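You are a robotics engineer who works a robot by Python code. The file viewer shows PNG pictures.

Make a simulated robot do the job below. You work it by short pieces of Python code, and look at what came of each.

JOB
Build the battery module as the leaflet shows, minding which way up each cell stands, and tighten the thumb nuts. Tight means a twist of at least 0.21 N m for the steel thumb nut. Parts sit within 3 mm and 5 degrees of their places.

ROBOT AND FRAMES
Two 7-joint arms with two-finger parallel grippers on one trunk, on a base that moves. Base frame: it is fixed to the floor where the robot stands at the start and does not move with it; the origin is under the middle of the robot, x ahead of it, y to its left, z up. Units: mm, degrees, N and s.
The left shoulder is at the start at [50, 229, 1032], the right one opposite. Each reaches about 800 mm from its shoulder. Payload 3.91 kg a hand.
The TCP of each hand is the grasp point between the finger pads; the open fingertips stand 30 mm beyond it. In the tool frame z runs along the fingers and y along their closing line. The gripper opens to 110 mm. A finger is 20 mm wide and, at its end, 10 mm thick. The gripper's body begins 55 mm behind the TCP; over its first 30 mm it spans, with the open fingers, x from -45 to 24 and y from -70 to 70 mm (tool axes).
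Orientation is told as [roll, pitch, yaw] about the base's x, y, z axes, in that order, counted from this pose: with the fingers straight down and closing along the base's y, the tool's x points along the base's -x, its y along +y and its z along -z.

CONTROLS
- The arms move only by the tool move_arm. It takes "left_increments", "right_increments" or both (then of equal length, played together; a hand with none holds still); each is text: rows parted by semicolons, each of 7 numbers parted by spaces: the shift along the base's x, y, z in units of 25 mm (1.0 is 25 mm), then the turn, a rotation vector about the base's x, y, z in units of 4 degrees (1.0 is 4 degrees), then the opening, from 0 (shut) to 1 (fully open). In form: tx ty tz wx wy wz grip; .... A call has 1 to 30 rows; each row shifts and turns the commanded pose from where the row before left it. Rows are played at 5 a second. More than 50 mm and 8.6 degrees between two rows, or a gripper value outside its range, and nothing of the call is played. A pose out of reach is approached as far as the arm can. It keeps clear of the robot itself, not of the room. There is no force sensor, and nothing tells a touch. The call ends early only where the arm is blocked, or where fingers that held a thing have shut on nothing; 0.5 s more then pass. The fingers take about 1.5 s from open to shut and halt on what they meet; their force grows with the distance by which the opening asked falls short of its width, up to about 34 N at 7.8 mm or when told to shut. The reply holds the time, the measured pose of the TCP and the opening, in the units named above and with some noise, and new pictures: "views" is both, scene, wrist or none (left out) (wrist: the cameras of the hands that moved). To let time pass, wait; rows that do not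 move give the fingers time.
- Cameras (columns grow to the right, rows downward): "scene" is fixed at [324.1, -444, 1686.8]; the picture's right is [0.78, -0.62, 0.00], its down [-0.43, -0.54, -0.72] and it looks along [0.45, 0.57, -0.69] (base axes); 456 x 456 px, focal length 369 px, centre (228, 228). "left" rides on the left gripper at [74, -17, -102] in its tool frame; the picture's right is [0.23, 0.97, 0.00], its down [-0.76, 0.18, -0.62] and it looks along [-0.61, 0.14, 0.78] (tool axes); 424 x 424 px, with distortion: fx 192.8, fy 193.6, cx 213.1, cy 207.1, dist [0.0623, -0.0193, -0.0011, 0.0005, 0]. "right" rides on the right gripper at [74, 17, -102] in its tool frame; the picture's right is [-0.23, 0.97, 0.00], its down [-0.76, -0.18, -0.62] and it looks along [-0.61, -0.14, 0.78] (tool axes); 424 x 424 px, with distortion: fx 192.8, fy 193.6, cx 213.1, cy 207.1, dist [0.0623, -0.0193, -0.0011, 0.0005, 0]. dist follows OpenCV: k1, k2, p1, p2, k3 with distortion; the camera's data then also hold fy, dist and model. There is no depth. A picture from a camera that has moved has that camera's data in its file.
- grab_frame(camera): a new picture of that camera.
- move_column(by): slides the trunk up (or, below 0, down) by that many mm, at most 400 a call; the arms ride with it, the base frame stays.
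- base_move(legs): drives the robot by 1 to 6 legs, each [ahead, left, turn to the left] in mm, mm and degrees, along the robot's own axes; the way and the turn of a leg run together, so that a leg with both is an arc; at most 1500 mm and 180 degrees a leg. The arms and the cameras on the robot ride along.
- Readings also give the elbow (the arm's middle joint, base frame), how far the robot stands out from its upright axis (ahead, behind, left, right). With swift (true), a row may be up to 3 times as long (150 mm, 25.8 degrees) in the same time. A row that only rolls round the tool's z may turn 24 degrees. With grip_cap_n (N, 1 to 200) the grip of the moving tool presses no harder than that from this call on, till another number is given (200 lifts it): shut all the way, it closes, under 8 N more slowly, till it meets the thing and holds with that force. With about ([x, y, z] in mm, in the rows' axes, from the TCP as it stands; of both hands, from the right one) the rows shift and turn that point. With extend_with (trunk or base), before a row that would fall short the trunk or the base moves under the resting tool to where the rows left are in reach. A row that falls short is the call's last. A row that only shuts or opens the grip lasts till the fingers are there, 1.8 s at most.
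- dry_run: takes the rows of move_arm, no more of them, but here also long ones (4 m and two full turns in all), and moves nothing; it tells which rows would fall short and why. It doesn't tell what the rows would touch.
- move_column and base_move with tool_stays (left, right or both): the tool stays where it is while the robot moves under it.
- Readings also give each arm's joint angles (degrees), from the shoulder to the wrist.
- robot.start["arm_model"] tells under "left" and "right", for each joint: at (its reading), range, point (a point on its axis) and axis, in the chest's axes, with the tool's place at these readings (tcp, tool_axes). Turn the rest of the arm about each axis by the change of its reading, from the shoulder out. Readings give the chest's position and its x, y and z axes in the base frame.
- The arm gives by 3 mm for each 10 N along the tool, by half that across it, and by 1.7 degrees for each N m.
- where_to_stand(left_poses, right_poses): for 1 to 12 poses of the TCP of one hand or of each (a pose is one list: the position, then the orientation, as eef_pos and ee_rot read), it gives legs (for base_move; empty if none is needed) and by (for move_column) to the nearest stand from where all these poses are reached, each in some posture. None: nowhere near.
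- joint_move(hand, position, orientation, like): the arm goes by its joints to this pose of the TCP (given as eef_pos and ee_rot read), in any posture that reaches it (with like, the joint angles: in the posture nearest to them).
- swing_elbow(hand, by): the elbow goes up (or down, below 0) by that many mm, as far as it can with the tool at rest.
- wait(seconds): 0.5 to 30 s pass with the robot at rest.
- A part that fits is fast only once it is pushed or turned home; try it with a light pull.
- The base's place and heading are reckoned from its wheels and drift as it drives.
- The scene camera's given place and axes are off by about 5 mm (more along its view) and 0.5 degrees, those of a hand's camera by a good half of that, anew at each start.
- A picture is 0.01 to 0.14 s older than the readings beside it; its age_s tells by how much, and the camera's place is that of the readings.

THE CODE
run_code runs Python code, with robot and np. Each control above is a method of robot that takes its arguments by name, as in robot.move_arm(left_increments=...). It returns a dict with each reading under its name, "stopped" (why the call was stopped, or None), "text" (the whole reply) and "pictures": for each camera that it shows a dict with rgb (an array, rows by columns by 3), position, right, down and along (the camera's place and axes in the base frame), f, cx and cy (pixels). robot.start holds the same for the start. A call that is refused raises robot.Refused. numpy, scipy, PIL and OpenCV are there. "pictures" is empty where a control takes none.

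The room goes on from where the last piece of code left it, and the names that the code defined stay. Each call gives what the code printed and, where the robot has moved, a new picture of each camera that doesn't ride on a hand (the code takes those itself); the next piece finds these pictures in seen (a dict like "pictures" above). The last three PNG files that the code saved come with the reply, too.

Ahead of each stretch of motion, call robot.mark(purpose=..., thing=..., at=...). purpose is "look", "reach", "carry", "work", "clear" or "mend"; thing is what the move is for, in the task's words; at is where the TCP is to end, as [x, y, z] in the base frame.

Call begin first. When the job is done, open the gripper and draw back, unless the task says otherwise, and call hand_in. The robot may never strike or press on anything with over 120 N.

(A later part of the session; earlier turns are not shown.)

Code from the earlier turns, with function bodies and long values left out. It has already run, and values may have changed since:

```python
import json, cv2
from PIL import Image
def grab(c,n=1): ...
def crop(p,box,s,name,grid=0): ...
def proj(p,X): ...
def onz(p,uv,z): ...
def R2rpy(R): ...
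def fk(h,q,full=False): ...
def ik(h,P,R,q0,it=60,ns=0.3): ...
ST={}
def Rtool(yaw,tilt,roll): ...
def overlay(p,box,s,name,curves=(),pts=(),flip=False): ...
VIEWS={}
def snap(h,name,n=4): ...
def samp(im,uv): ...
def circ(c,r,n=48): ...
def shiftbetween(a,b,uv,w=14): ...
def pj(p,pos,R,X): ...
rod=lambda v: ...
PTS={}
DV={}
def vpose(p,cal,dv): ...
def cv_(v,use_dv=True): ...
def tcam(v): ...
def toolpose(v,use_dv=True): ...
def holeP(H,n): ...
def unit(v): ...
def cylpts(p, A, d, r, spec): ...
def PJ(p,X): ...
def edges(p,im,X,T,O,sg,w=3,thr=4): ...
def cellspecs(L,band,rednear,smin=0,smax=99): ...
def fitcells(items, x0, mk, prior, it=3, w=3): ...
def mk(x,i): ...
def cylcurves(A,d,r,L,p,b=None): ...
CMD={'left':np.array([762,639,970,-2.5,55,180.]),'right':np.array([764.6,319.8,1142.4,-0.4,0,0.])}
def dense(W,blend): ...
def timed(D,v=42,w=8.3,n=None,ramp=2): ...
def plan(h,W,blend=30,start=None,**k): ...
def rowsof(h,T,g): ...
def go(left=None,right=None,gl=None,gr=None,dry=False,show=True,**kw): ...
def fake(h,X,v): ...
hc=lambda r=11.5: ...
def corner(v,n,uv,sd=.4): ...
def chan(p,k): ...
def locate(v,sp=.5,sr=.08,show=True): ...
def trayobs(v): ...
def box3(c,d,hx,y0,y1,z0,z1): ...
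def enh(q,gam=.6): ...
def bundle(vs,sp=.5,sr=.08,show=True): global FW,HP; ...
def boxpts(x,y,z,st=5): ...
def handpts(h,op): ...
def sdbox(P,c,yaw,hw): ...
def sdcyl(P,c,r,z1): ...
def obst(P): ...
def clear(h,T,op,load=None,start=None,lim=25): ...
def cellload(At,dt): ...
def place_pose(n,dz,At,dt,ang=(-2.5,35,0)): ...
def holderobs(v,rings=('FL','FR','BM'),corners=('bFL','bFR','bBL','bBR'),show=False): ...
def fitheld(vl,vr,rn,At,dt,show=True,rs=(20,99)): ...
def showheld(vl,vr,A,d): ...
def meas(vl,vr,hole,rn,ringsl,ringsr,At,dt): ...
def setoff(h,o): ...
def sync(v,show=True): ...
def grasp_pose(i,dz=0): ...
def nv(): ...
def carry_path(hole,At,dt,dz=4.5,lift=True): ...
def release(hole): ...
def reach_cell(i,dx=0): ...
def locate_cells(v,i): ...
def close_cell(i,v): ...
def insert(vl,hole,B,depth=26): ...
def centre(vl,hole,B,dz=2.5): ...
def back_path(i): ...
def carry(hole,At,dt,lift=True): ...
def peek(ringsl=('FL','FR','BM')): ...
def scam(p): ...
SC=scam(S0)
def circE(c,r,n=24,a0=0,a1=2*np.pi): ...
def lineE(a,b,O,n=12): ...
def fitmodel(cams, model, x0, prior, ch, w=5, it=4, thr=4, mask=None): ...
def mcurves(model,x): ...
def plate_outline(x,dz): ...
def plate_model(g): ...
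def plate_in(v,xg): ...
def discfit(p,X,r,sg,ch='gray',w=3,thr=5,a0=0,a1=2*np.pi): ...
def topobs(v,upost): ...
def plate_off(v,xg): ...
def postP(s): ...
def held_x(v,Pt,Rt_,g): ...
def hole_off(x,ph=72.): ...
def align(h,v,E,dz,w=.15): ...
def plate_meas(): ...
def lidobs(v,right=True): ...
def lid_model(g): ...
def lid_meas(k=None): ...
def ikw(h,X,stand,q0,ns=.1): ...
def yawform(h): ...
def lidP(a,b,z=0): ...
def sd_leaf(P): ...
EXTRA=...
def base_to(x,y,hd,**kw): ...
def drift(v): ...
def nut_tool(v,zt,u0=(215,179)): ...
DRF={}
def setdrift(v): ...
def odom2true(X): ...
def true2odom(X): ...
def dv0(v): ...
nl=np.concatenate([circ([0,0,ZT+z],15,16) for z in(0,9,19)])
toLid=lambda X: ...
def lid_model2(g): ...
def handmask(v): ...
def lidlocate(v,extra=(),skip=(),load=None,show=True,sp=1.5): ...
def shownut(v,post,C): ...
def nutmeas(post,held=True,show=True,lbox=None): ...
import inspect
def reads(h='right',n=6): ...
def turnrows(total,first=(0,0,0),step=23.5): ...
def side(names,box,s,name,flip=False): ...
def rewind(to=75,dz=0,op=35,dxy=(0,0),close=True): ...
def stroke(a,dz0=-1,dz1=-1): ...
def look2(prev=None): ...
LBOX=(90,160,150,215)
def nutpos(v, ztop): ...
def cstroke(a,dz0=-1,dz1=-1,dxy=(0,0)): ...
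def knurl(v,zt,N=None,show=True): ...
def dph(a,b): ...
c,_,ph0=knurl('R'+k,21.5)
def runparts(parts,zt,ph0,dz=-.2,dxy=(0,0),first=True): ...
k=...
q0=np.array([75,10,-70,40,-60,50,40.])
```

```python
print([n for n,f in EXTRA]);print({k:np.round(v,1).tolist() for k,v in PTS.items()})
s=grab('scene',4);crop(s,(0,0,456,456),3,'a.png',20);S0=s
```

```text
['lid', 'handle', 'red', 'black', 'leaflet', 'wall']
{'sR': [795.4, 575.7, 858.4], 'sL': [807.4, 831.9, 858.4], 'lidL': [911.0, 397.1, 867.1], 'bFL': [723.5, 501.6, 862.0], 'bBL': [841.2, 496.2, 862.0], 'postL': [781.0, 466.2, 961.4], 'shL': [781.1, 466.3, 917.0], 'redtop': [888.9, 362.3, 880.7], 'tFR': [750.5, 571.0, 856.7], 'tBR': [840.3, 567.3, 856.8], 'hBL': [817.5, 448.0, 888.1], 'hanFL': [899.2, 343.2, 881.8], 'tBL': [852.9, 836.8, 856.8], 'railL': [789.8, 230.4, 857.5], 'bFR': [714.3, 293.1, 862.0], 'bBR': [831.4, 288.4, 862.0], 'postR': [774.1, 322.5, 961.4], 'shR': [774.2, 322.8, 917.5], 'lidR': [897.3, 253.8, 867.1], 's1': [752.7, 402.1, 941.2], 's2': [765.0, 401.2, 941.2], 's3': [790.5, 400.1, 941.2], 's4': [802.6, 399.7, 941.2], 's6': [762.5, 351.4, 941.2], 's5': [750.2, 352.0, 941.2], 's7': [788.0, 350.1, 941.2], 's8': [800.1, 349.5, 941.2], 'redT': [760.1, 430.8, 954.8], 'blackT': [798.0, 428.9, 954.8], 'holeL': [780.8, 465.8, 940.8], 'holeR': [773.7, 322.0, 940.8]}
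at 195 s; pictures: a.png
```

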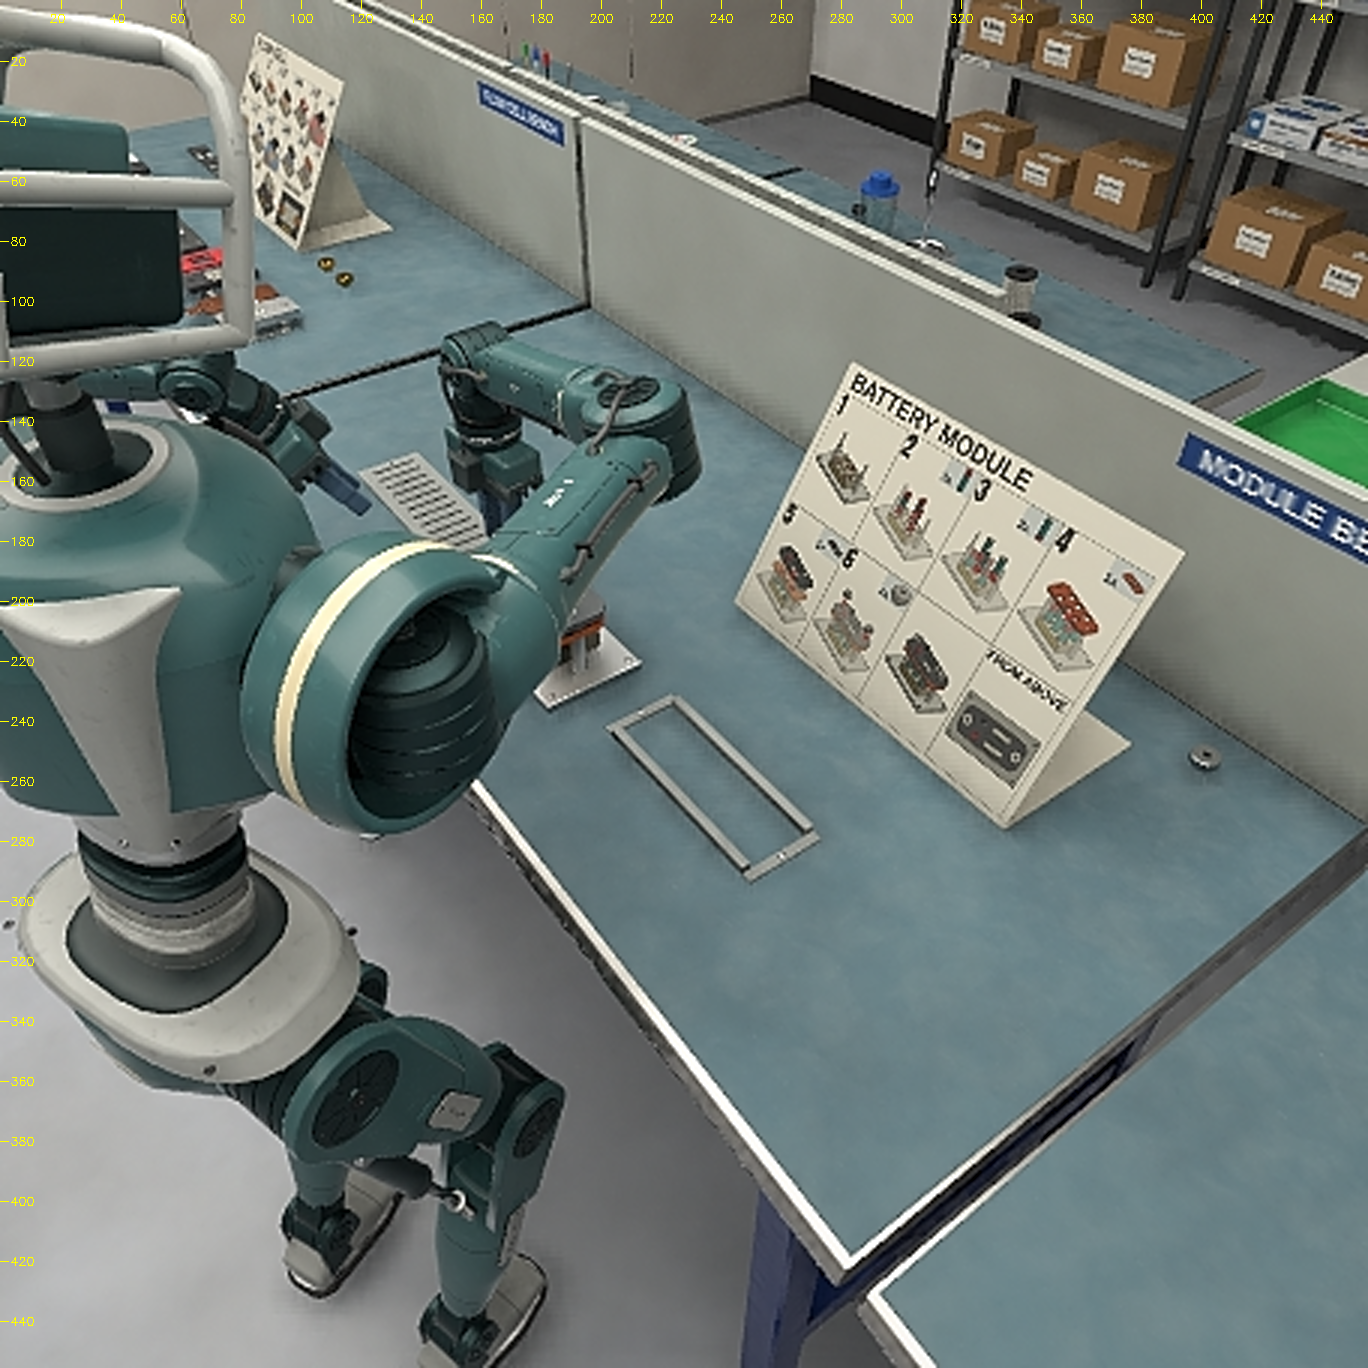

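```python
S0=dict(S0);S0.update({k:SC[k] for k in('dist','fy','cx','cy')});print(scam(s)['position']-SC['position'],proj(scam(s),np.array([1188,-177,870.])),proj(SC,np.array([1188,-177,870.])))
X=CMD['right'].copy();Y=X.copy();Y[3]+=180;Y[5]=180;assert np.allclose(Rtool(*X[3:]),Rtool(*Y[3:]));CMD['right']=Y
T=plan('right',[Y+[0,0,30,0,0,0],[775,440,1040,6,10,180]],blend=15,v=25)
print(np.round(T,1),clear('right',T,35,lim=8))
robot.mark(purpose='clear',thing='thumb nut',at=[775,440,1040])
r=go(right=np.r_[[Y],T],gr=[35,35,35,35,40,46,50])
if not r['stopped']:
    robot.mark(purpose='reach',thing='second thumb nut',at=[1179,-181,886])
    base_to(368,-40,30)
k=nv();snap('right','R'+k,3);snap('left','L'+k,3);print(k,CMD)
crop(VIEWS['R'+k],(0,0,424,424),2,'a.png');Image.fromarray(cv2.resize(VIEWS['L'+k]['rgb'][::-1,::-1],None,fx=2,fy=2,interpolation=cv2.INTER_CUBIC)).save('b.png')
```

```text
[-0.1  0.   0. ] [401.76 250.58] [401.74 250.6 ]
[[ 782.3  466.7  984.9    3.     0.   180. ]
 [ 782.1  465.9 1000.8    3.1    0.3  180. ]
 [ 779.1  454.9 1021.6    4.3    4.4  180. ]
 [ 776.4  445.  1033.9    5.4    8.1  180. ]
 [ 775.   440.  1040.     6.    10.   180. ]] {('fing', 'lid'): (6.1, 0.0), ('fing', 'black'): (3.8, 0.0)}
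t 196.4 stopped None
right [774.3, 438.0, 1042.2] [-0.4, 10.2, -174.2] 45.8 [101.2, 2.4, -101.6, 84.1, -87.9, 80.6, 94.6] [768.2, 136.4, 1275.3]
stopped in leg 1: the robot was blocked (the scanner: something stands in the base's way); the commanded pose is now the measured one
t 203.5 stopped None
left [609.0, 410.9, 1010.1] [0.1, -33.2, -2.3] 33.7 [63.7, 78.6, -73.4, 134.4, 63.5, -57.6, 31.0] [230.9, 539.0, 1190.8]
right [745.0, 275.6, 1042.3] [-0.2, 10.2, -166.3] 45.8 [101.1, 2.2, -101.5, 83.8, -87.8, 80.7, 94.5] [782.0, -25.4, 1273.2]
[360.6, 8.1, 27.1] [362.6, 9.6, 1219.9] [535.0, 295.0, 593.0, 295.0]
77 {'left': array([ 606.69,  412.49, 1011.4 ,   -2.49,   33.  ,    0.  ]), 'right': array([ 745.29,  275.98, 1041.3 ,   13.94,   10.  ,  180.  ])}
at 204 s; pictures: scene, a.png, b.png
```

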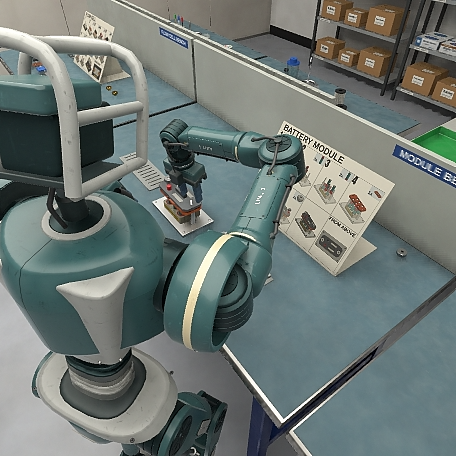

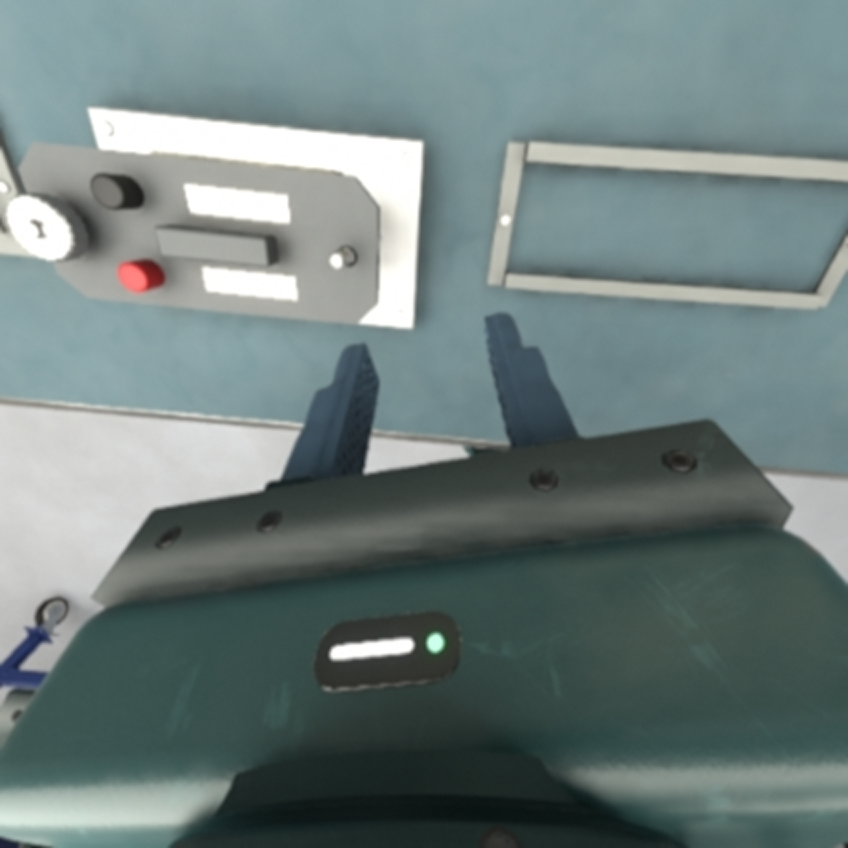

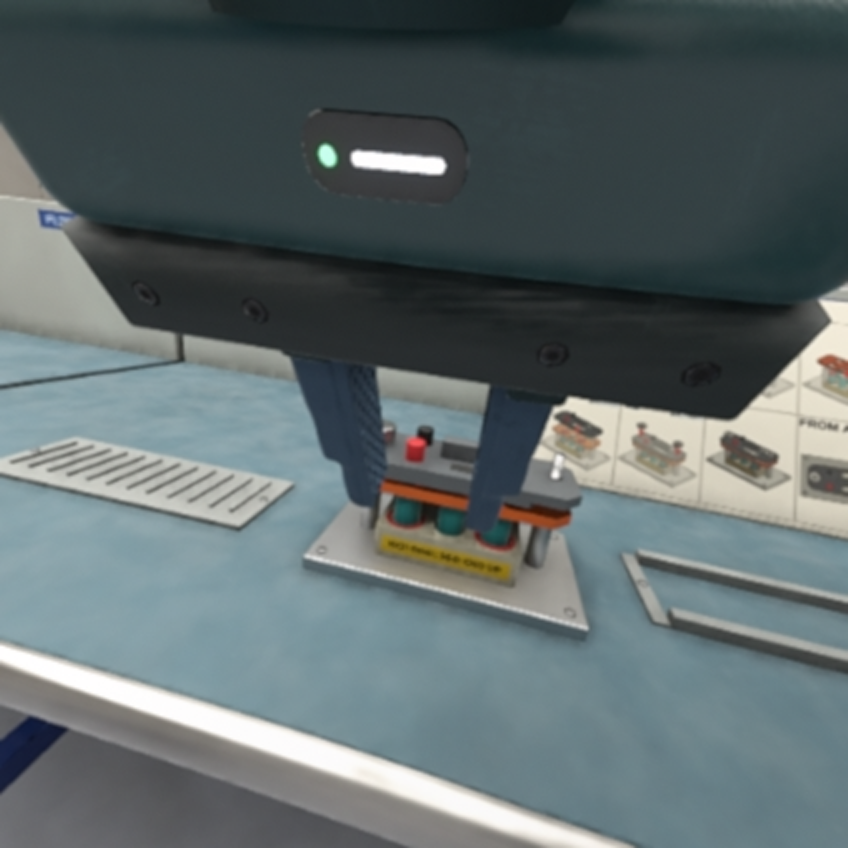

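```python
lidlocate('R77',sp=6);print(DV['R77'],dv0('R77'))
st=ST['chest position'];hd=ST['robot x, y, heading'][2]
for cz in (1220,1190,1160,1120):
    for yaw,tilt in[(0,35),(10,35),(20,35),(0,40),(10,40),(20,40),(10,45)]:
        R=Rtool(yaw,tilt,180);P=np.array([1188,-177,865.])-R@[-4,0,23]
        print(cz,yaw,tilt,np.round(P),ikw('right',np.r_[P,yaw,tilt,180],np.array([st[0],st[1],cz,hd]),q0))
for u in[(281,425),(160,262),(335,276),(376,248),(394,184),(284,121),(245,200),(455,273),(376,220)]: print(u,onz(SC,np.array(u,float),853))
```

```text
lidlocate R77 [-0.49 -2.58 -0.3   0.02 -0.03  0.57] {'s1': [0.4, -0.4], 's2': [-0.2, 0.8], 's3': [-0.4, -0.5], 's4': [0.4, 0.2], 's6': [0.0, 0.3], 's5': [0.0, -0.6], 's7': [0.4, -0.3], 's8': [-0.3, 0.4], 'bFR': [0.3, -0.2], 'bBL': [-0.4, 0.2], 'bBR': [-0.6, -0.2], 'redT': [0.0, 0.1]}
[-2.51 -2.62 -0.3   0.02 -0.03  0.57] [-2.02 -0.04  0.    0.    0.    0.  ]
1220 0 35 [1178. -177.  886.] (array([  71.,   46.,  -91.,   41., -107.,   38.,   33.]), np.float64(0.0), 39, array([ 799., -261., 1144.]))
1220 10 35 [1178. -179.  886.] (array([ 68.,  48., -86.,  39., -98.,  37.,  13.]), np.float64(0.0), 37, array([ 795., -268., 1139.]))
1220 20 35 [1179. -180.  886.] (array([ 66.,  47., -80.,  35., -87.,  38., -10.]), np.float64(0.0), 33, array([ 794., -267., 1133.]))
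1220 0 40 [1176. -177.  885.] (array([  70.,   49.,  -94.,   47., -116.,   34.,   45.]), np.float64(0.0), 45, array([ 794., -276., 1145.]))
1220 10 40 [1176. -179.  885.] (array([  67.,   51.,  -88.,   46., -104.,   30.,   22.]), np.float64(0.0), 44, array([ 789., -285., 1139.]))
1220 20 40 [1177. -181.  885.] (array([ 64.,  51., -81.,  41., -89.,  31.,  -6.]), np.float64(0.0), 39, array([ 786., -286., 1131.]))
1220 10 45 [1175. -179.  884.] (array([  66.,   53.,  -89.,   50., -114.,   24.,   33.]), np.float64(0.0), 48, array([ 783., -297., 1138.]))
1190 0 35 [1178. -177.  886.] (array([  74.,   49.,  -91.,   46., -108.,   42.,   35.]), np.float64(0.0), 44, array([ 798., -274., 1129.]))
1190 10 35 [1178. -179.  886.] (array([  72.,   51.,  -87.,   45., -100.,   40.,   16.]), np.float64(0.0), 43, array([ 794., -282., 1125.]))
1190 20 35 [1179. -180.  886.] (array([ 69.,  50., -81.,  41., -90.,  40.,  -5.]), np.float64(0.0), 39, array([ 793., -282., 1118.]))
1190 0 40 [1176. -177.  885.] (array([  73.,   52.,  -93.,   52., -117.,   37.,   45.]), np.float64(0.0), 47, array([ 793., -288., 1129.]))
1190 10 40 [1176. -179.  885.] (array([  70.,   54.,  -88.,   51., -106.,   34.,   24.]), np.float64(0.0), 49, array([ 787., -298., 1124.]))
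1190 20 40 [1177. -181.  885.] (array([ 67.,  54., -82.,  47., -92.,  34.,  -1.]), np.float64(0.0), 45, array([ 785., -300., 1116.]))
1190 10 45 [1175. -179.  884.] (array([  69.,   56.,  -89.,   55., -115.,   28.,   34.]), np.float64(0.0), 49, array([ 781., -310., 1122.]))
1160 0 35 [1178. -177.  886.] (array([  77.,   51.,  -91.,   50., -109.,   46.,   36.]), np.float64(0.0), 48, array([ 797., -284., 1113.]))
1160 10 35 [1178. -179.  886.] (array([  75.,   53.,  -87.,   49., -101.,   43.,   18.]), np.float64(0.0), 47, array([ 793., -292., 1108.]))
1160 20 35 [1179. -180.  886.] (array([ 73.,  53., -82.,  45., -92.,  44.,  -2.]), np.float64(0.0), 43, array([ 792., -293., 1103.]))
1160 0 40 [1176. -177.  885.] (array([  76.,   54.,  -93.,   56., -117.,   41.,   44.]), np.float64(0.0), 47, array([ 791., -298., 1113.]))
1160 10 40 [1176. -179.  885.] (array([  74.,   56.,  -88.,   54., -107.,   37.,   25.]), np.float64(0.0), 52, array([ 786., -307., 1107.]))
1160 20 40 [1177. -181.  885.] (array([ 71.,  56., -82.,  51., -94.,  37.,   2.]), np.float64(0.0), 49, array([ 783., -310., 1100.]))
1160 10 45 [1175. -179.  884.] (array([  72.,   58.,  -89.,   59., -115.,   32.,   34.]), np.float64(0.0), 49, array([ 779., -319., 1106.]))
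1120 0 35 [1178. -177.  886.] (array([  82.,   54.,  -91.,   53., -109.,   50.,   35.]), np.float64(0.0), 51, array([ 796., -293., 1090.]))
1120 10 35 [1178. -179.  886.] (array([  79.,   55.,  -87.,   52., -102.,   48.,   19.]), np.float64(0.0), 50, array([ 792., -301., 1085.]))
1120 20 35 [1179. -180.  886.] (array([ 77.,  55., -82.,  49., -94.,  48.,   0.]), np.float64(0.0), 47, array([ 790., -302., 1080.]))
1120 0 40 [1176. -177.  885.] (array([  81.,   56.,  -92.,   59., -116.,   46.,   43.]), np.float64(0.0), 48, array([ 789., -307., 1089.]))
1120 10 40 [1176. -179.  885.] (array([  78.,   58.,  -88.,   58., -107.,   42.,   25.]), np.float64(0.0), 56, array([ 784., -316., 1084.]))
1120 20 40 [1177. -181.  885.] (array([ 75.,  59., -83.,  55., -96.,  41.,   4.]), np.float64(0.0), 53, array([ 781., -319., 1077.]))
1120 10 45 [1175. -179.  884.] (array([  77.,   61.,  -89.,   63., -114.,   37.,   32.]), np.float64(0.0), 50, array([ 777., -328., 1081.]))
(281, 425) [ 572.55 -298.48  853.  ]
(160, 262) [605.4  248.56 853.  ]
(335, 276) [ 970.34 -109.48  853.  ]
(376, 248) [1154.09 -116.15  853.  ]
(394, 184) [1479.05   38.07  853.  ]
(284, 121) [1502.3   638.06  853.  ]
(245, 200) [989.13 311.4  853.  ]
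(455, 273) [1248.09 -316.52  853.  ]
(376, 220) [1261.25  -39.4   853.  ]
at 204 s; pictures: none, as the robot has not moved
```

```python
setdrift('R77');N2=true2odom(np.array([1188,-177,865.]));print(N2)
R=Rtool(20,35,180);G2=np.r_[N2-R@[-4,0,23],20,35,180];PRE=G2+[-16,-6,34,0,0,0];print(G2,PRE)
T=plan('right',[[860,-260,1015,20,22,180],[1090,-225,965,20,33,180],PRE],blend=[150,60],v=45)
print(len(T),clear('right',T,50,lim=60))
def armclear(h,T):
    st=np.r_[ST['chest position'],ST['robot x, y, heading'][2]];q=np.array(ST[h+'_joint angles']);Rb=rod([0,0,st[3]]);E=dict(EXTRA)
    for t in T:
        q,e,m,el=ikw(h,t,st,q);pts=np.array(fk(h,q,True)[2])@Rb.T+st[:3]
        L=np.array([pts[3]+(pts[5]-pts[3])*s for s in np.linspace(0,1,15)]+[pts[6]])
        print(np.round(t),q,e,m,el,'leaflet %.0f wall %.0f'%(E['leaflet'](L).min(),E['wall'](L).min()))
armclear('right',np.r_[T,[G2]]);print(go(right=T,dry=True))
```

```text
[1186.06 -178.19  865.  ]
[1176.74 -181.59  886.13   20.     35.    180.  ] [1160.74 -187.59  920.13   20.     35.    180.  ]
21 {('fing', 'post-1'): (56.4, 0.0), ('body', 'leaflet'): (17.4, 21.0), ('fing', 'leaflet'): (28.8, 21.0), ('fing', 'bench'): (35.8, 21.0), ('cam', 'wall'): (25.5, 21.0), ('fing', 'wall'): (38.0, 21.0), ('cam', 'leaflet'): (52.1, 21.0)}
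[ 748.  262. 1041.   14.   10.  180.] [ 101.    4. -102.   87.  -89.   81.   95.] 0.0 27 [ 785.  -35. 1276.] leaflet 371 wall 457
[ 754.  233. 1039.   14.   11.  180.] [ 102.    9. -102.   93.  -90.   80.   96.] 0.0 32 [ 796.  -62. 1278.] leaflet 363 wall 446
[ 764.  191. 1037.   15.   12.  180.] [ 102.   17. -103.  103.  -93.   80.   97.] 0.0 35 [ 809. -103. 1279.] leaflet 349 wall 431
[ 773.  148. 1035.   15.   13.  180.] [ 102.   26. -103.  111.  -96.   81.   97.] 0.0 33 [ 816. -147. 1274.] leaflet 339 wall 421
[ 782.  105. 1033.   16.   14.  180.] [ 101.   34. -102.  118.  -99.   82.   96.] 0.0 26 [ 818. -193. 1266.] leaflet 332 wall 418
[ 791.   62. 1031.   16.   15.  180.] [  99.   44. -101.  124. -102.   83.   93.] 0.0 20 [ 812. -241. 1253.] leaflet 329 wall 422
[ 800.   20. 1029.   17.   16.  180.] [  96.   53.  -99.  129. -105.   84.   88.] 0.0 15 [ 798. -291. 1239.] leaflet 331 wall 433
[ 809.  -23. 1027.   17.   17.  180.] [  92.   63.  -95.  133. -108.   84.   81.] 0.0 11 [ 773. -339. 1224.] leaflet 323 wall 455
[ 818.  -66. 1025.   18.   18.  180.] [  86.   74.  -89.  136. -110.   83.   73.] 0.0 8 [ 739. -383. 1213.] leaflet 315 wall 462
[ 828. -108. 1022.   18.   19.  180.] [  79.   84.  -82.  137. -110.   80.   63.] 0.0 7 [ 699. -419. 1212.] leaflet 307 wall 453
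[ 839. -150. 1020.   19.   20.  180.] [  70.   93.  -75.  136. -109.   74.   54.] 0.0 8 [ 658. -445. 1223.] leaflet 296 wall 442
[ 857. -190. 1016.   19.   21.  180.] [  62.  100.  -70.  132. -107.   65.   45.] 0.0 12 [ 628. -459. 1242.] leaflet 278 wall 423
[ 885. -222. 1010.   20.   23.  180.] [  55.  103.  -67.  125. -104.   57.   37.] 0.0 19 [ 617. -461. 1256.] leaflet 249 wall 396
[ 923. -241. 1001.   20.   25.  180.] [  50.  101.  -64.  117. -103.   52.   31.] 0.0 27 [ 628. -457. 1253.] leaflet 215 wall 362
[ 966. -244.  992.   20.   27.  180.] [  47.   95.  -61.  108. -103.   51.   26.] 0.0 36 [ 652. -448. 1235.] leaflet 175 wall 325
[1008. -237.  983.   20.   29.  180.] [  47.   88.  -58.   99. -104.   51.   23.] 0.0 45 [ 677. -434. 1208.] leaflet 150 wall 286
[1050. -231.  973.   20.   31.  180.] [  49.   80.  -58.   89. -105.   51.   18.] 0.0 55 [ 702. -414. 1183.] leaflet 141 wall 249
[1091. -221.  960.   20.   33.  180.] [  54.   73.  -61.   78. -106.   50.   13.] 0.0 58 [ 727. -388. 1164.] leaflet 136 wall 212
[1127. -205.  942.   20.   34.  180.] [  59.   65.  -66.   66. -104.   47.    8.] 0.0 60 [ 753. -354. 1151.] leaflet 119 wall 179
[1150. -194.  927.   20.   35.  180.] [  63.   59.  -71.   56. -101.   44.    4.] 0.0 54 [ 770. -327. 1145.] leaflet 107 wall 156
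[1161. -188.  920.   20.   35.  180.] [ 65.  56. -74.  51. -98.  42.   1.] 0.0 49 [ 778. -311. 1144.] leaflet 100 wall 146
[1177. -182.  886.   20.   35.  180.] [ 64.  48. -75.  36. -92.  39.  -9.] 0.0 34 [ 791. -271. 1128.] leaflet 100 wall 132
every row is in reach
at 204 s; pictures: scene
```

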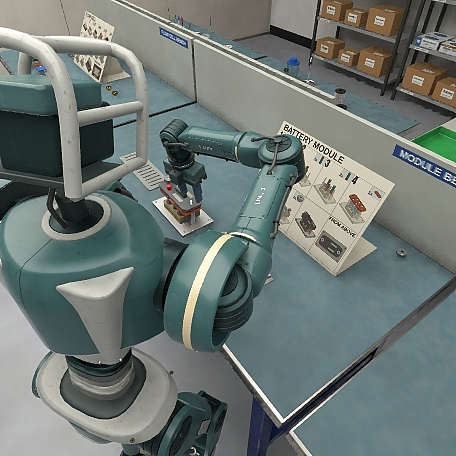

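```python
PRE=G2+[-14,-6,26,0,0,0]
T=plan('right',[[925,-265,985,20,28,180],[1100,-222,955,20,35,180],PRE],blend=[150,60],v=45)
print(len(T),clear('right',T,50,lim=60));d=go(right=T,dry=True);print(d)
if 'every row' in d:
    robot.mark(purpose='reach',thing='second thumb nut',at=[float(a) for a in G2[:3]])
    go(right=np.r_[T,T[-1:]],gr=46)
    k=nv();snap('right','R'+k,4);print(k);crop(VIEWS['R'+k],(0,0,424,424),2,'a.png',20)
```

```text
20 {('fing', 'post-1'): (56.2, 0.3), ('body', 'leaflet'): (17.3, 20.0), ('fing', 'leaflet'): (28.7, 20.0), ('fing', 'bench'): (27.8, 20.0), ('cam', 'wall'): (23.5, 20.0), ('fing', 'wall'): (36.0, 20.0), ('cam', 'leaflet'): (52.0, 20.0), ('body', 'wall'): (58.8, 20.0)}
every row is in reach
t 208.1 stopped None
right [1163.5, -189.0, 915.1] [-0.4, 35.1, -160.2] 45.8 [83.1, 54.5, -113.5, 48.7, -70.7, 30.6, -2.9] [794.1, -295.0, 1191.0]
78
at 208 s; pictures: scene, a.png
```

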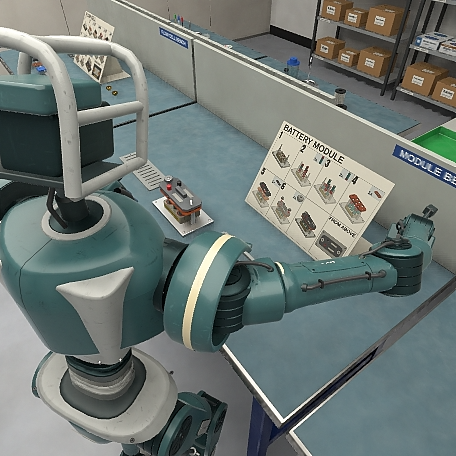

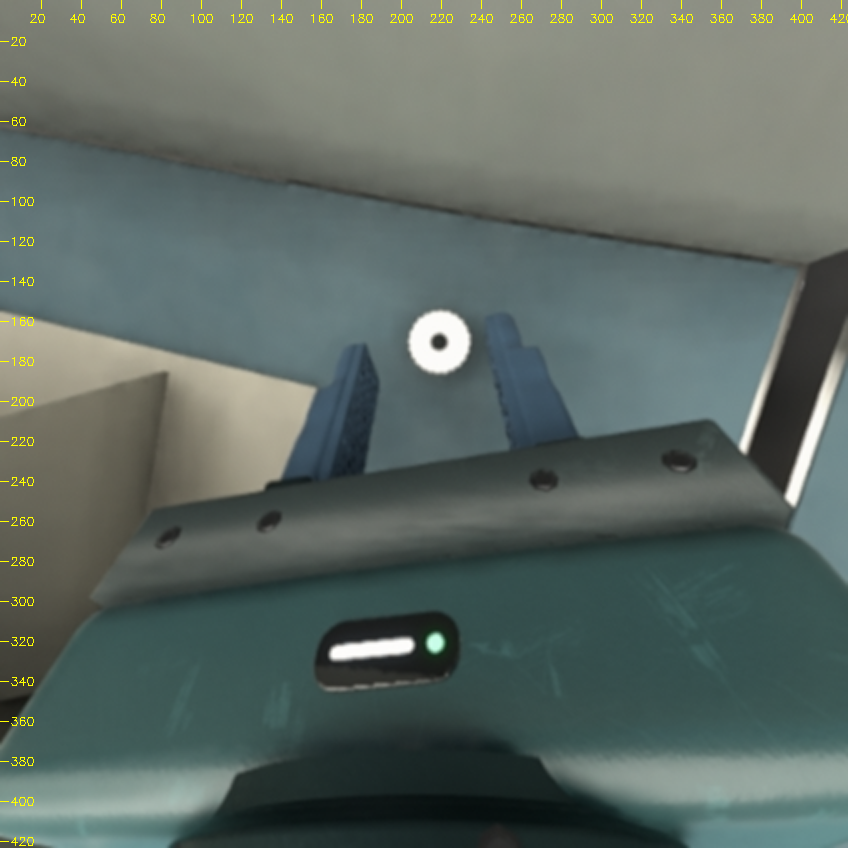

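```python
v='R78';q=cv_(v,False);P,R=toolpose(v,False);print(P,R2rpy(R),CMD['right'],q['position'])
def rimfit(q,v,c0,n=[0,0,1]):
    im=chan(VIEWS[v],'gray');c=np.array(c0,float);th=np.radians(np.arange(0,360,1.));rr=np.arange(10,18,.1)
    n=unit(np.array(n,float));a=unit(np.cross([0,1,0],n));b=np.cross(n,a);D=np.cos(th)[:,None]*a+np.sin(th)[:,None]*b
    for it in range(3):
        S=samp(im,PJ(q,(c+D[:,None]*rr[None,:,None]).reshape(-1,3))).reshape(len(th),-1)
        g=np.clip(-np.gradient(S,axis=1),0,None)**3;e=(g*rr).sum(1)/g.sum(1)
        A=np.c_[np.cos(th),np.sin(th),np.ones(len(th)),np.cos(2*th),np.sin(2*th)];s=np.linalg.lstsq(A,e,rcond=None)[0];c+=s[0]*a+s[1]*b
    return c,s[2],s[3:]
for z in(868,870,872): print(rimfit(q,v,onz(q,np.array([219.,170.5]),z)))
print([onz(q,np.array(u,float),853) for u in[(150,91),(300,117),(157,193)]])
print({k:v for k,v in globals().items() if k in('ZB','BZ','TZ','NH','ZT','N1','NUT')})
print(np.round(nl.min(0),1),np.round(nl.max(0),1))
```

```text
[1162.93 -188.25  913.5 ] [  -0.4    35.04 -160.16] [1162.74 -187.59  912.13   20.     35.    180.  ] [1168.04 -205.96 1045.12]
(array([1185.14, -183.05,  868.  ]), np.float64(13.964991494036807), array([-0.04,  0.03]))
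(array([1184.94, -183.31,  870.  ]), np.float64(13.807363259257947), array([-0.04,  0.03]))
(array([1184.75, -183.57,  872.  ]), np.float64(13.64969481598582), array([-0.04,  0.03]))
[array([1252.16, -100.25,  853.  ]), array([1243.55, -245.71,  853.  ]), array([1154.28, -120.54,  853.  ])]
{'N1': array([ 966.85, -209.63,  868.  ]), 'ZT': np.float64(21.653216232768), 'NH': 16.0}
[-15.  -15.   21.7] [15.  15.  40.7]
at 208 s; pictures: none, as the robot has not moved
```

```python
Nn=np.array([1185.2,-183.0,867.5]);tgt=np.r_[Nn[:2]-10*np.array([np.cos(np.radians(20)),np.sin(np.radians(20))]),884.9]
X=CMD['right'].copy();X[:3]+=tgt-P
T=plan('right',[X],v=14);print(len(T),go(right=T,dry=True))
robot.mark(purpose='reach',thing='second thumb nut',at=[float(a) for a in X[:3]])
go(right=np.r_[T,T[-1:]],gr=[44,42,40,38])
k=nv();v='R'+k;snap('right',v,4);q=cv_(v,False);P,R=toolpose(v,False);print(k,P-tgt)
c,rr,_=rimfit(q,v,Nn);print(c,rr,'in tool',R.T@(c-P))
crop(VIEWS[v],(150,120,290,240),6,'a.png',20)
```

```text
5 every row is in reach
t 209.5 stopped None
right [1175.6, -185.6, 884.2] [-0.3, 35.0, -160.2] 38.4 [75.2, 48.0, -107.0, 35.6, -63.3, 31.4, -13.7] [799.1, -264.7, 1155.3]
79 [-0.17  0.46 -0.86]
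[1184.81 -183.12  867.5 ] 14.068227569842646 in tool [-1.62  0.63 19.04]
at 209 s; pictures: scene, a.png
```

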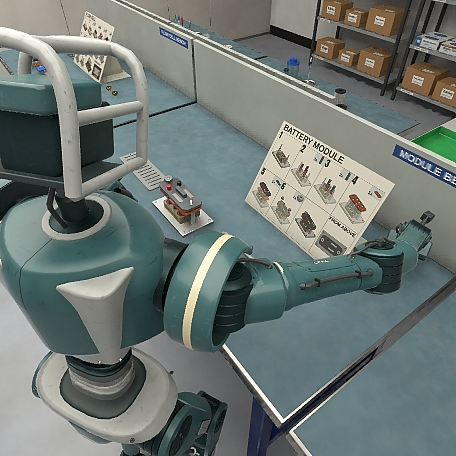

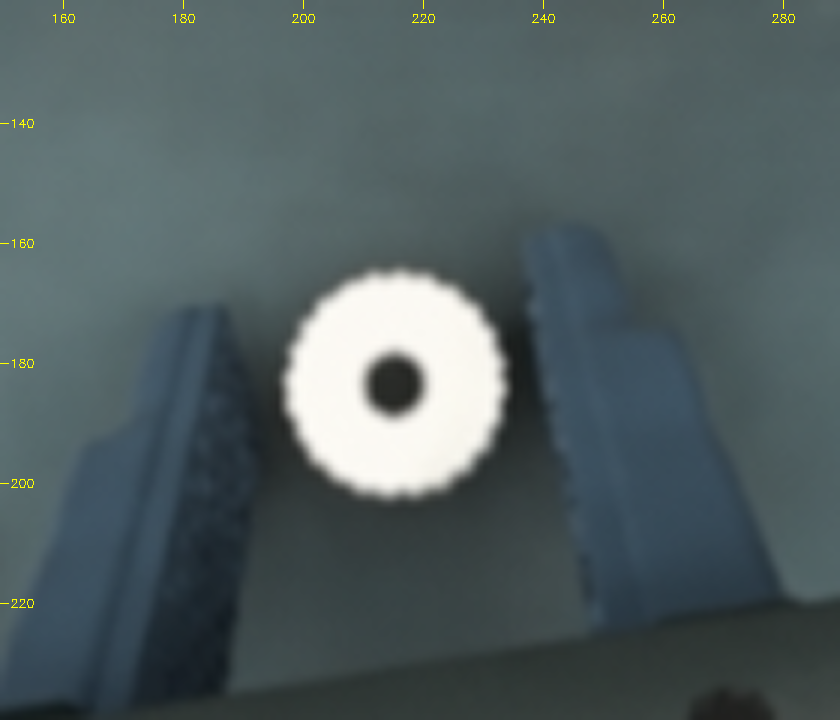

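```python
r=go(right=[CMD['right'].copy()],gr=0)
k=nv();v='R'+k;snap('right',v,4);q=cv_(v,False);P,R=toolpose(v,False)
c,rr,e2=rimfit(q,v,Nn);NT=R.T@(c-P);NAX=R.T@[0,0,1.];print(v,c,rr,e2,'in tool',NT,NAX)
PR=true2odom(PTS['postR']);print(PR)
st=np.r_[ST['chest position'],ST['robot x, y, heading'][2]];print(st)
qq=np.array([100,2,-101,70,-88,80,40.])
for yaw,tilt,z in[(20,35,1000),(50,35,1000),(70,35,1000),(90,35,1000),(110,35,1000),(90,0,985),(90,0,977),(0,0,977)]:
    R=Rtool(yaw,tilt,180);p=np.r_[(PR-R@NT)[:2] if tilt else PR[:2],z];print(yaw,tilt,ikw('right',np.r_[p,yaw,tilt,180],st,qq))
crop(VIEWS[v],(150,120,290,240),6,'a.png',20)
```

```text
t 210.0 stopped None
right [1176.0, -186.9, 885.4] [-0.3, 35.0, -160.2] 28.7 [75.0, 47.7, -106.7, 35.0, -63.0, 31.6, -14.3] [797.9, -266.0, 1158.2]
R80 [1184.45 -183.97  867.5 ] 13.933462579886735 [0.09 0.05] in tool [-1.5  -0.04 17.85] [ 0.57 -0.01 -0.82]
[777.1  325.34 961.38]
[ 362.6    9.6 1220.1   27.1]
20 35 (array([  95.,   -6., -107.,   82., -119.,   78.,  102.]), np.float64(0.0), 17, array([ 761.,   12., 1239.]))
50 35 (array([  92.,    6., -104.,   92., -123.,   63.,   75.]), np.float64(0.0), 29, array([ 794.,  -42., 1225.]))
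70 35 (array([  88.,   12.,  -99.,   92., -118.,   55.,   47.]), np.float64(0.0), 35, array([ 806.,  -74., 1204.]))
90 35 (array([  84.,   15.,  -93.,   88., -103.,   50.,   13.]), np.float64(0.0), 38, array([ 809.,  -90., 1185.]))
110 35 (array([ 80.,  14., -88.,  79., -86.,  55., -23.]), np.float64(0.0), 37, array([ 806.,  -86., 1170.]))
90 0 (array([ 88.,  -9., -98.,  52., -87.,  83.,  -1.]), np.float64(0.0), 14, array([ 749.,   28., 1209.]))
90 0 (array([ 87.,  -9., -98.,  52., -87.,  83.,  -2.]), np.float64(0.0), 14, array([ 749.,   28., 1204.]))
0 0 (array([ 88.,  -9., -98.,  52., -87.,  83.,  88.]), np.float64(0.0), 14, array([ 749.,   29., 1205.]))
at 210 s; pictures: scene, a.png
```

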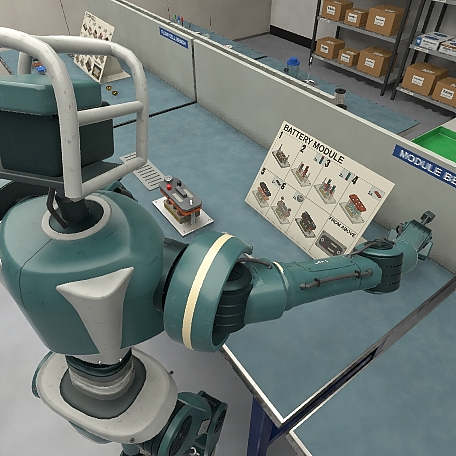

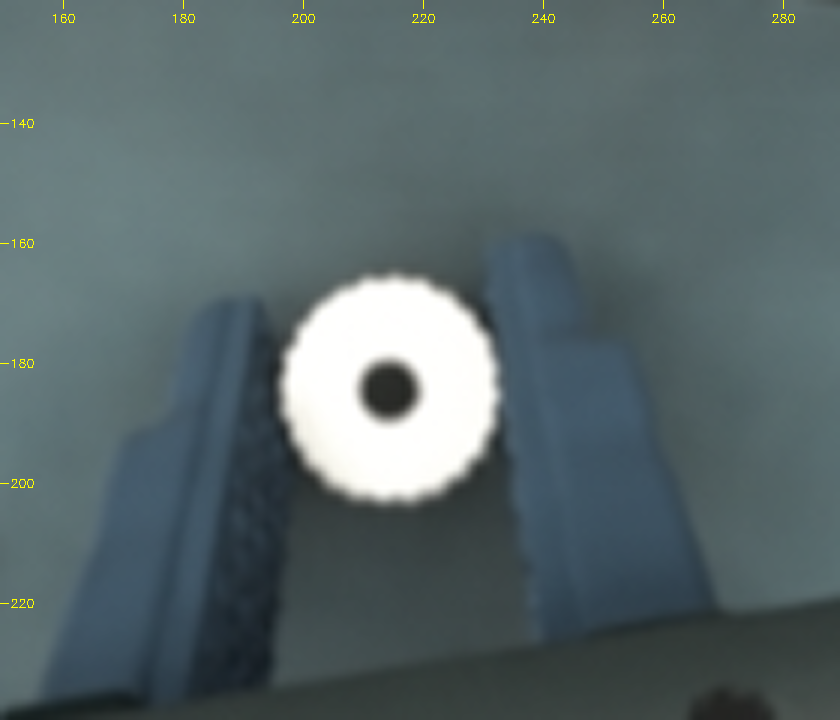

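```python
def nutintool(v,c0,r0=14.06):
    t=tcam(v);c=np.array(c0,float)
    for i in range(2):
        c,rr,e2=rimfit(t,v,c,NAX);c=t['position']+(c-t['position'])*r0/rr
    return c,e2
NT,_=nutintool('R80',NT);print(NT,nutintool('R79',NT))
a_=unit(np.cross([0,1,0],NAX));b_=np.cross(NAX,a_)
nl2=np.array([NT+rr*(np.cos(t)*a_+np.sin(t)*b_)-NAX*d for t in np.linspace(0,6.28,24) for rr,d in((15,0),(15,10),(9,16))])
R=Rtool(95,35,180);AB=np.r_[PR+[0,0,16+12]-R@NT,95,35,180];X=CMD['right'].copy()
T=plan('right',[X+[-12,-5,36,0,0,0],[1090,-228,960,20,35,180],[905,-250,990,35,35,180],[795,200,1022,90,35,180],AB],blend=[20,50,130,60],v=44)
print(len(T),AB,clear('right',T,29,load=nl2,lim=40));armclear('right',T[::3]);d=go(right=T,dry=True);print(d)
```

```text
[-2.2 -0.2 19. ] (array([-1.6 ,  0.64, 18.99]), array([-0.02, -0.01]))
22 [ 778.09  316.29 1006.21   95.     35.    180.  ] {('fing', 'bench'): (-0.8, 0.0), ('fing', 'leaflet'): (36.1, 0.0), ('fing', 'wall'): (27.2, 0.0), ('body', 'leaflet'): (15.0, 0.0), ('cam', 'wall'): (10.7, 0.0), ('load', 'bench'): (-3.3, 0.0), ('load', 'wall'): (36.6, 0.0), ('fing', 'post-1'): (16.7, 22.0), ('load', 'post-1'): (12.4, 22.0), ('load', 'lid'): (32.5, 22.0), ('fing', 'lid'): (35.1, 22.0), ('load', 'handle'): (30.2, 22.0), ('fing', 'handle'): (36.0, 22.0)}
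[1171. -188.  897.   20.   35.  180.] [ 71.  52. -91.  42. -83.  36.  -5.] 0.0 40 [ 791. -287. 1151.] leaflet 103 wall 136
[1086. -225.  957.   21.   35.  180.] [  70.   76.  -85.   80. -101.   41.   14.] 0.0 62 [ 725. -395. 1190.] leaflet 139 wall 220
[ 961. -237.  981.   31.   35.  180.] [  59.   98.  -79.  109. -100.   36.   13.] 0.0 35 [ 635. -456. 1237.] leaflet 175 wall 338
[ 880. -145.  997.   48.   35.  180.] [  55.   99.  -72.  127. -105.   39.   14.] 0.0 17 [ 635. -456. 1242.] leaflet 245 wall 406
[ 849.  -20. 1006.   63.   35.  180.] [  56.   78.  -66.  129. -111.   53.   17.] 0.0 15 [ 713. -404. 1180.] leaflet 266 wall 426
[ 818.  105. 1015.   78.   35.  180.] [  65.   54.  -71.  121. -111.   62.   14.] 0.0 23 [ 783. -300. 1143.] leaflet 283 wall 441
[ 791.  232. 1017.   91.   35.  180.] [  75.   31.  -80.  103. -107.   60.    8.] 0.0 41 [ 814. -176. 1150.] leaflet 279 wall 422
[ 778.  316. 1006.   95.   35.  180.] [  78.   16.  -85.   86. -103.   56.    3.] 0.0 39 [ 806.  -92. 1161.] leaflet 293 wall 433
every row is in reach
at 210 s; pictures: scene
```

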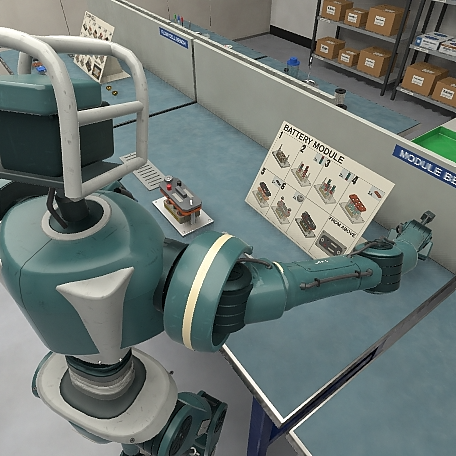

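```python
robot.mark(purpose='carry',thing='second thumb nut',at=[float(AB[0]),float(AB[1]),981.0])
r=go(right=np.r_[T,T[-1:]])
k=nv();v='R'+k;snap('right',v,4);snap('left','L'+k,3);print(k)
lidlocate(v,load=nl2,sp=3);NT2,e2=nutintool(v,NT);P,R=toolpose(v);C=P+R@NT2
print(NT2,e2,'nut bottom - post',C-R@NAX*16-PTS['postR'],'axis',R@NAX)
crop(VIEWS[v],(100,40,330,260),4,'a.png',20);Image.fromarray(cv2.resize(VIEWS['L'+k]['rgb'][120:240,90:250][::-1,::-1],None,fx=6,fy=6,interpolation=cv2.INTER_CUBIC)).save('b.png')
```

```text
t 215.0 stopped None
right [776.4, 314.6, 1009.5] [-0.6, 35.0, -85.1] 28.6 [94.3, 14.9, -105.3, 87.0, -87.1, 41.1, 4.3] [810.7, -85.7, 1234.5]
81
lidlocate R81 [-1.18  0.5  -0.12  0.02 -0.01  0.09] {'s1': [-0.1, 0.2], 's2': [-0.3, 0.1], 's3': [0.3, 0.1], 's4': [-0.4, 0.1], 's6': [0.2, -0.1], 's5': [0.3, -0.2], 'bBL': [0.3, -0.3], 'redT': [-0.1, -0.3]}
[-3.44 -0.45 21.46] [-0.1   0.12] nut bottom - post [-0.89 -0.43 11.76] axis [0. 0. 1.]
at 215 s; pictures: scene, a.png, b.png
```

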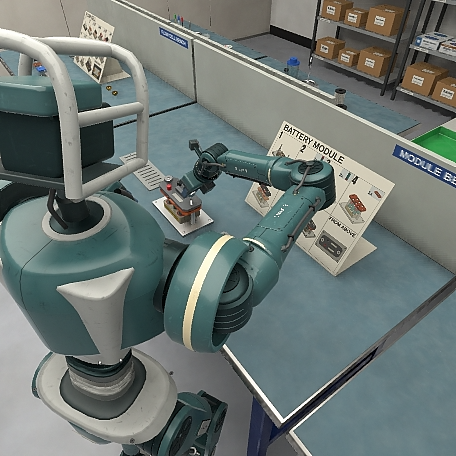

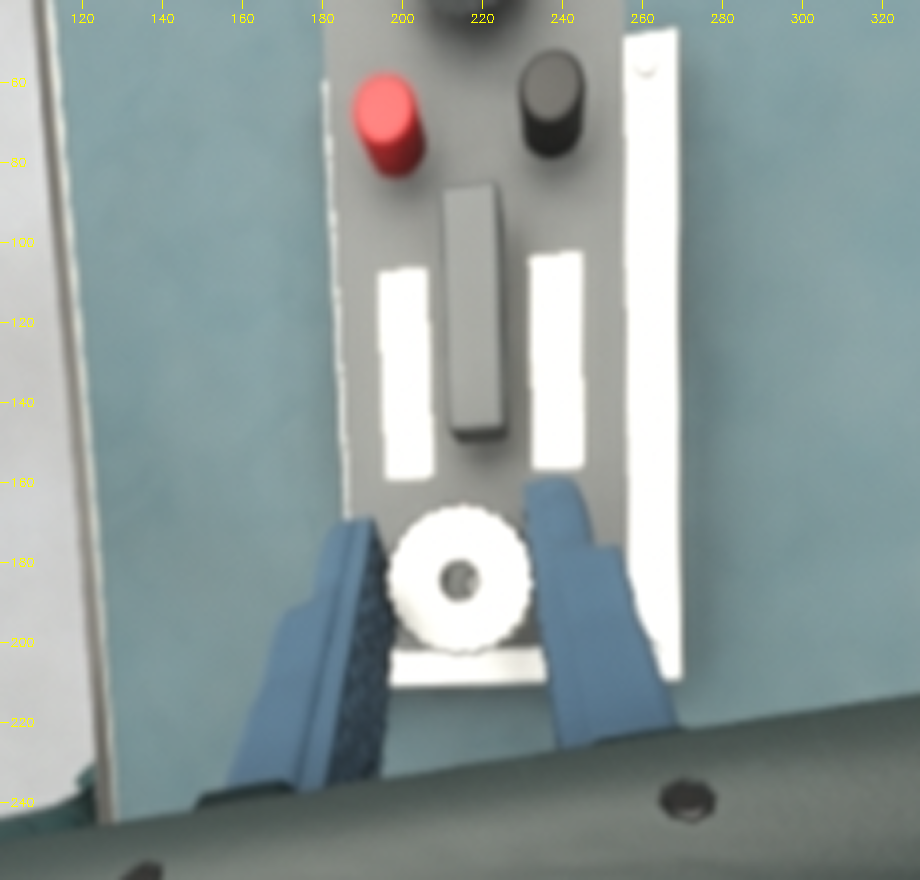

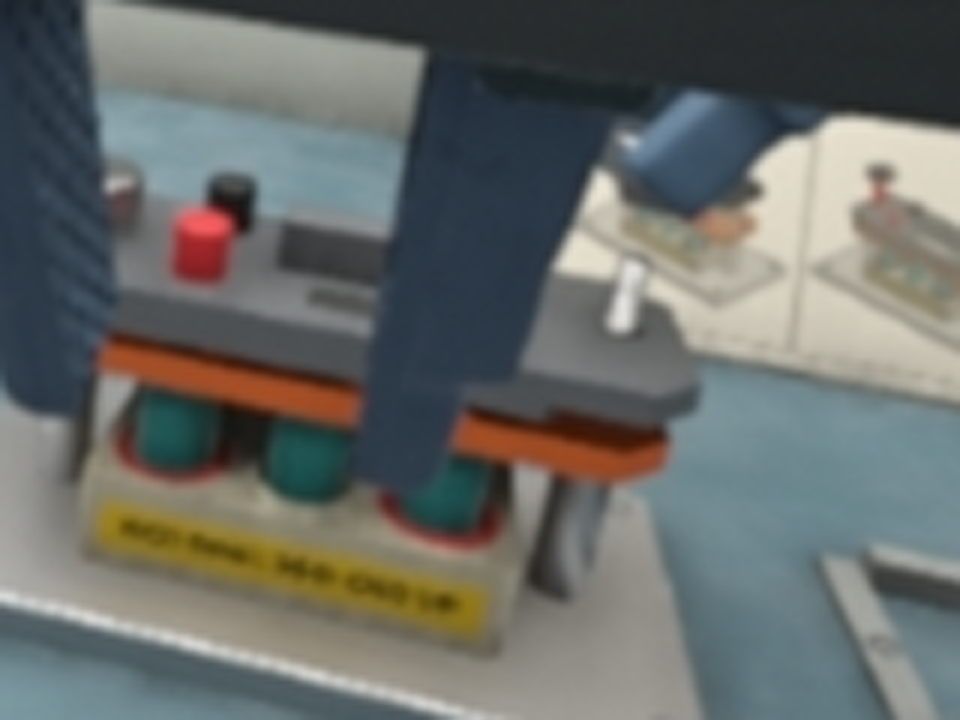

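```python
def nm2(show=True):
    k=nv();v='R'+k;snap('right',v,4);snap('left','L'+k,3)
    lidlocate(v,load=nl2,sp=3,show=show);P,R=toolpose(v);t=tcam(v)
    c,rr,e2=rimfit(t,v,NT,NAX);C=P+R@c;e=C-R@NAX*16-PTS['postR']
    print(v,'nut in tool',c,rr,'bottom-post',e,'tool-cmd',P-CMD['right'][:3])
    overlay(cv_(v),(185,155,245,215),14,'a.png',[(circ(PTS['postR'],2.5),2),(circ(C,4.2),1),(circ(C,14.06),1)])
    Image.fromarray(cv2.resize(VIEWS['L'+k]['rgb'][160:230,110:190][::-1,::-1],None,fx=10,fy=10,interpolation=cv2.INTER_CUBIC)).save('b.png')
    return v,e
v,e=nm2()
X=CMD['right'].copy();X[:3]+=[0,0,3]-e
go(right=np.r_[plan('right',[X],n=2),[X]])
v,e=nm2()
```

```text
lidlocate R82 [-1.2   0.51 -0.16  0.02 -0.01  0.08] {'s1': [-0.1, 0.2], 's2': [-0.3, 0.1], 's3': [0.3, 0.1], 's4': [-0.4, 0.2], 's6': [0.2, -0.1], 's5': [0.3, -0.3], 'bBL': [0.3, -0.3], 'redT': [-0.1, -0.4]}
R82 nut in tool [-2.03 -0.13 19.12] 13.828292318542474 bottom-post [-0.55 -0.57 14.44] tool-cmd [-3.36 -3.59  2.46]
t 215.7 stopped None
right [778.9, 315.9, 997.1] [-0.4, 34.9, -85.0] 28.6 [93.0, 14.5, -105.9, 86.1, -87.8, 40.3, 3.8] [809.7, -82.7, 1225.4]
lidlocate R83 [-0.52  0.13 -0.06  0.02 -0.01 -0.02] {'s1': [0.1, 0.3], 's2': [-0.0, 0.7], 's3': [0.4, -0.1], 's4': [-0.0, 0.1], 's6': [-0.0, -0.2], 's5': [-0.1, -0.4], 'bBL': [0.0, -0.5], 'redT': [-0.3, -0.3]}
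R83 nut in tool [-2.09 -0.14 19.08] 13.847866340740403 bottom-post [1.47 0.06 2.41] tool-cmd [-1.96 -3.44  1.87]
at 216 s; pictures: scene, a.png, b.png
```

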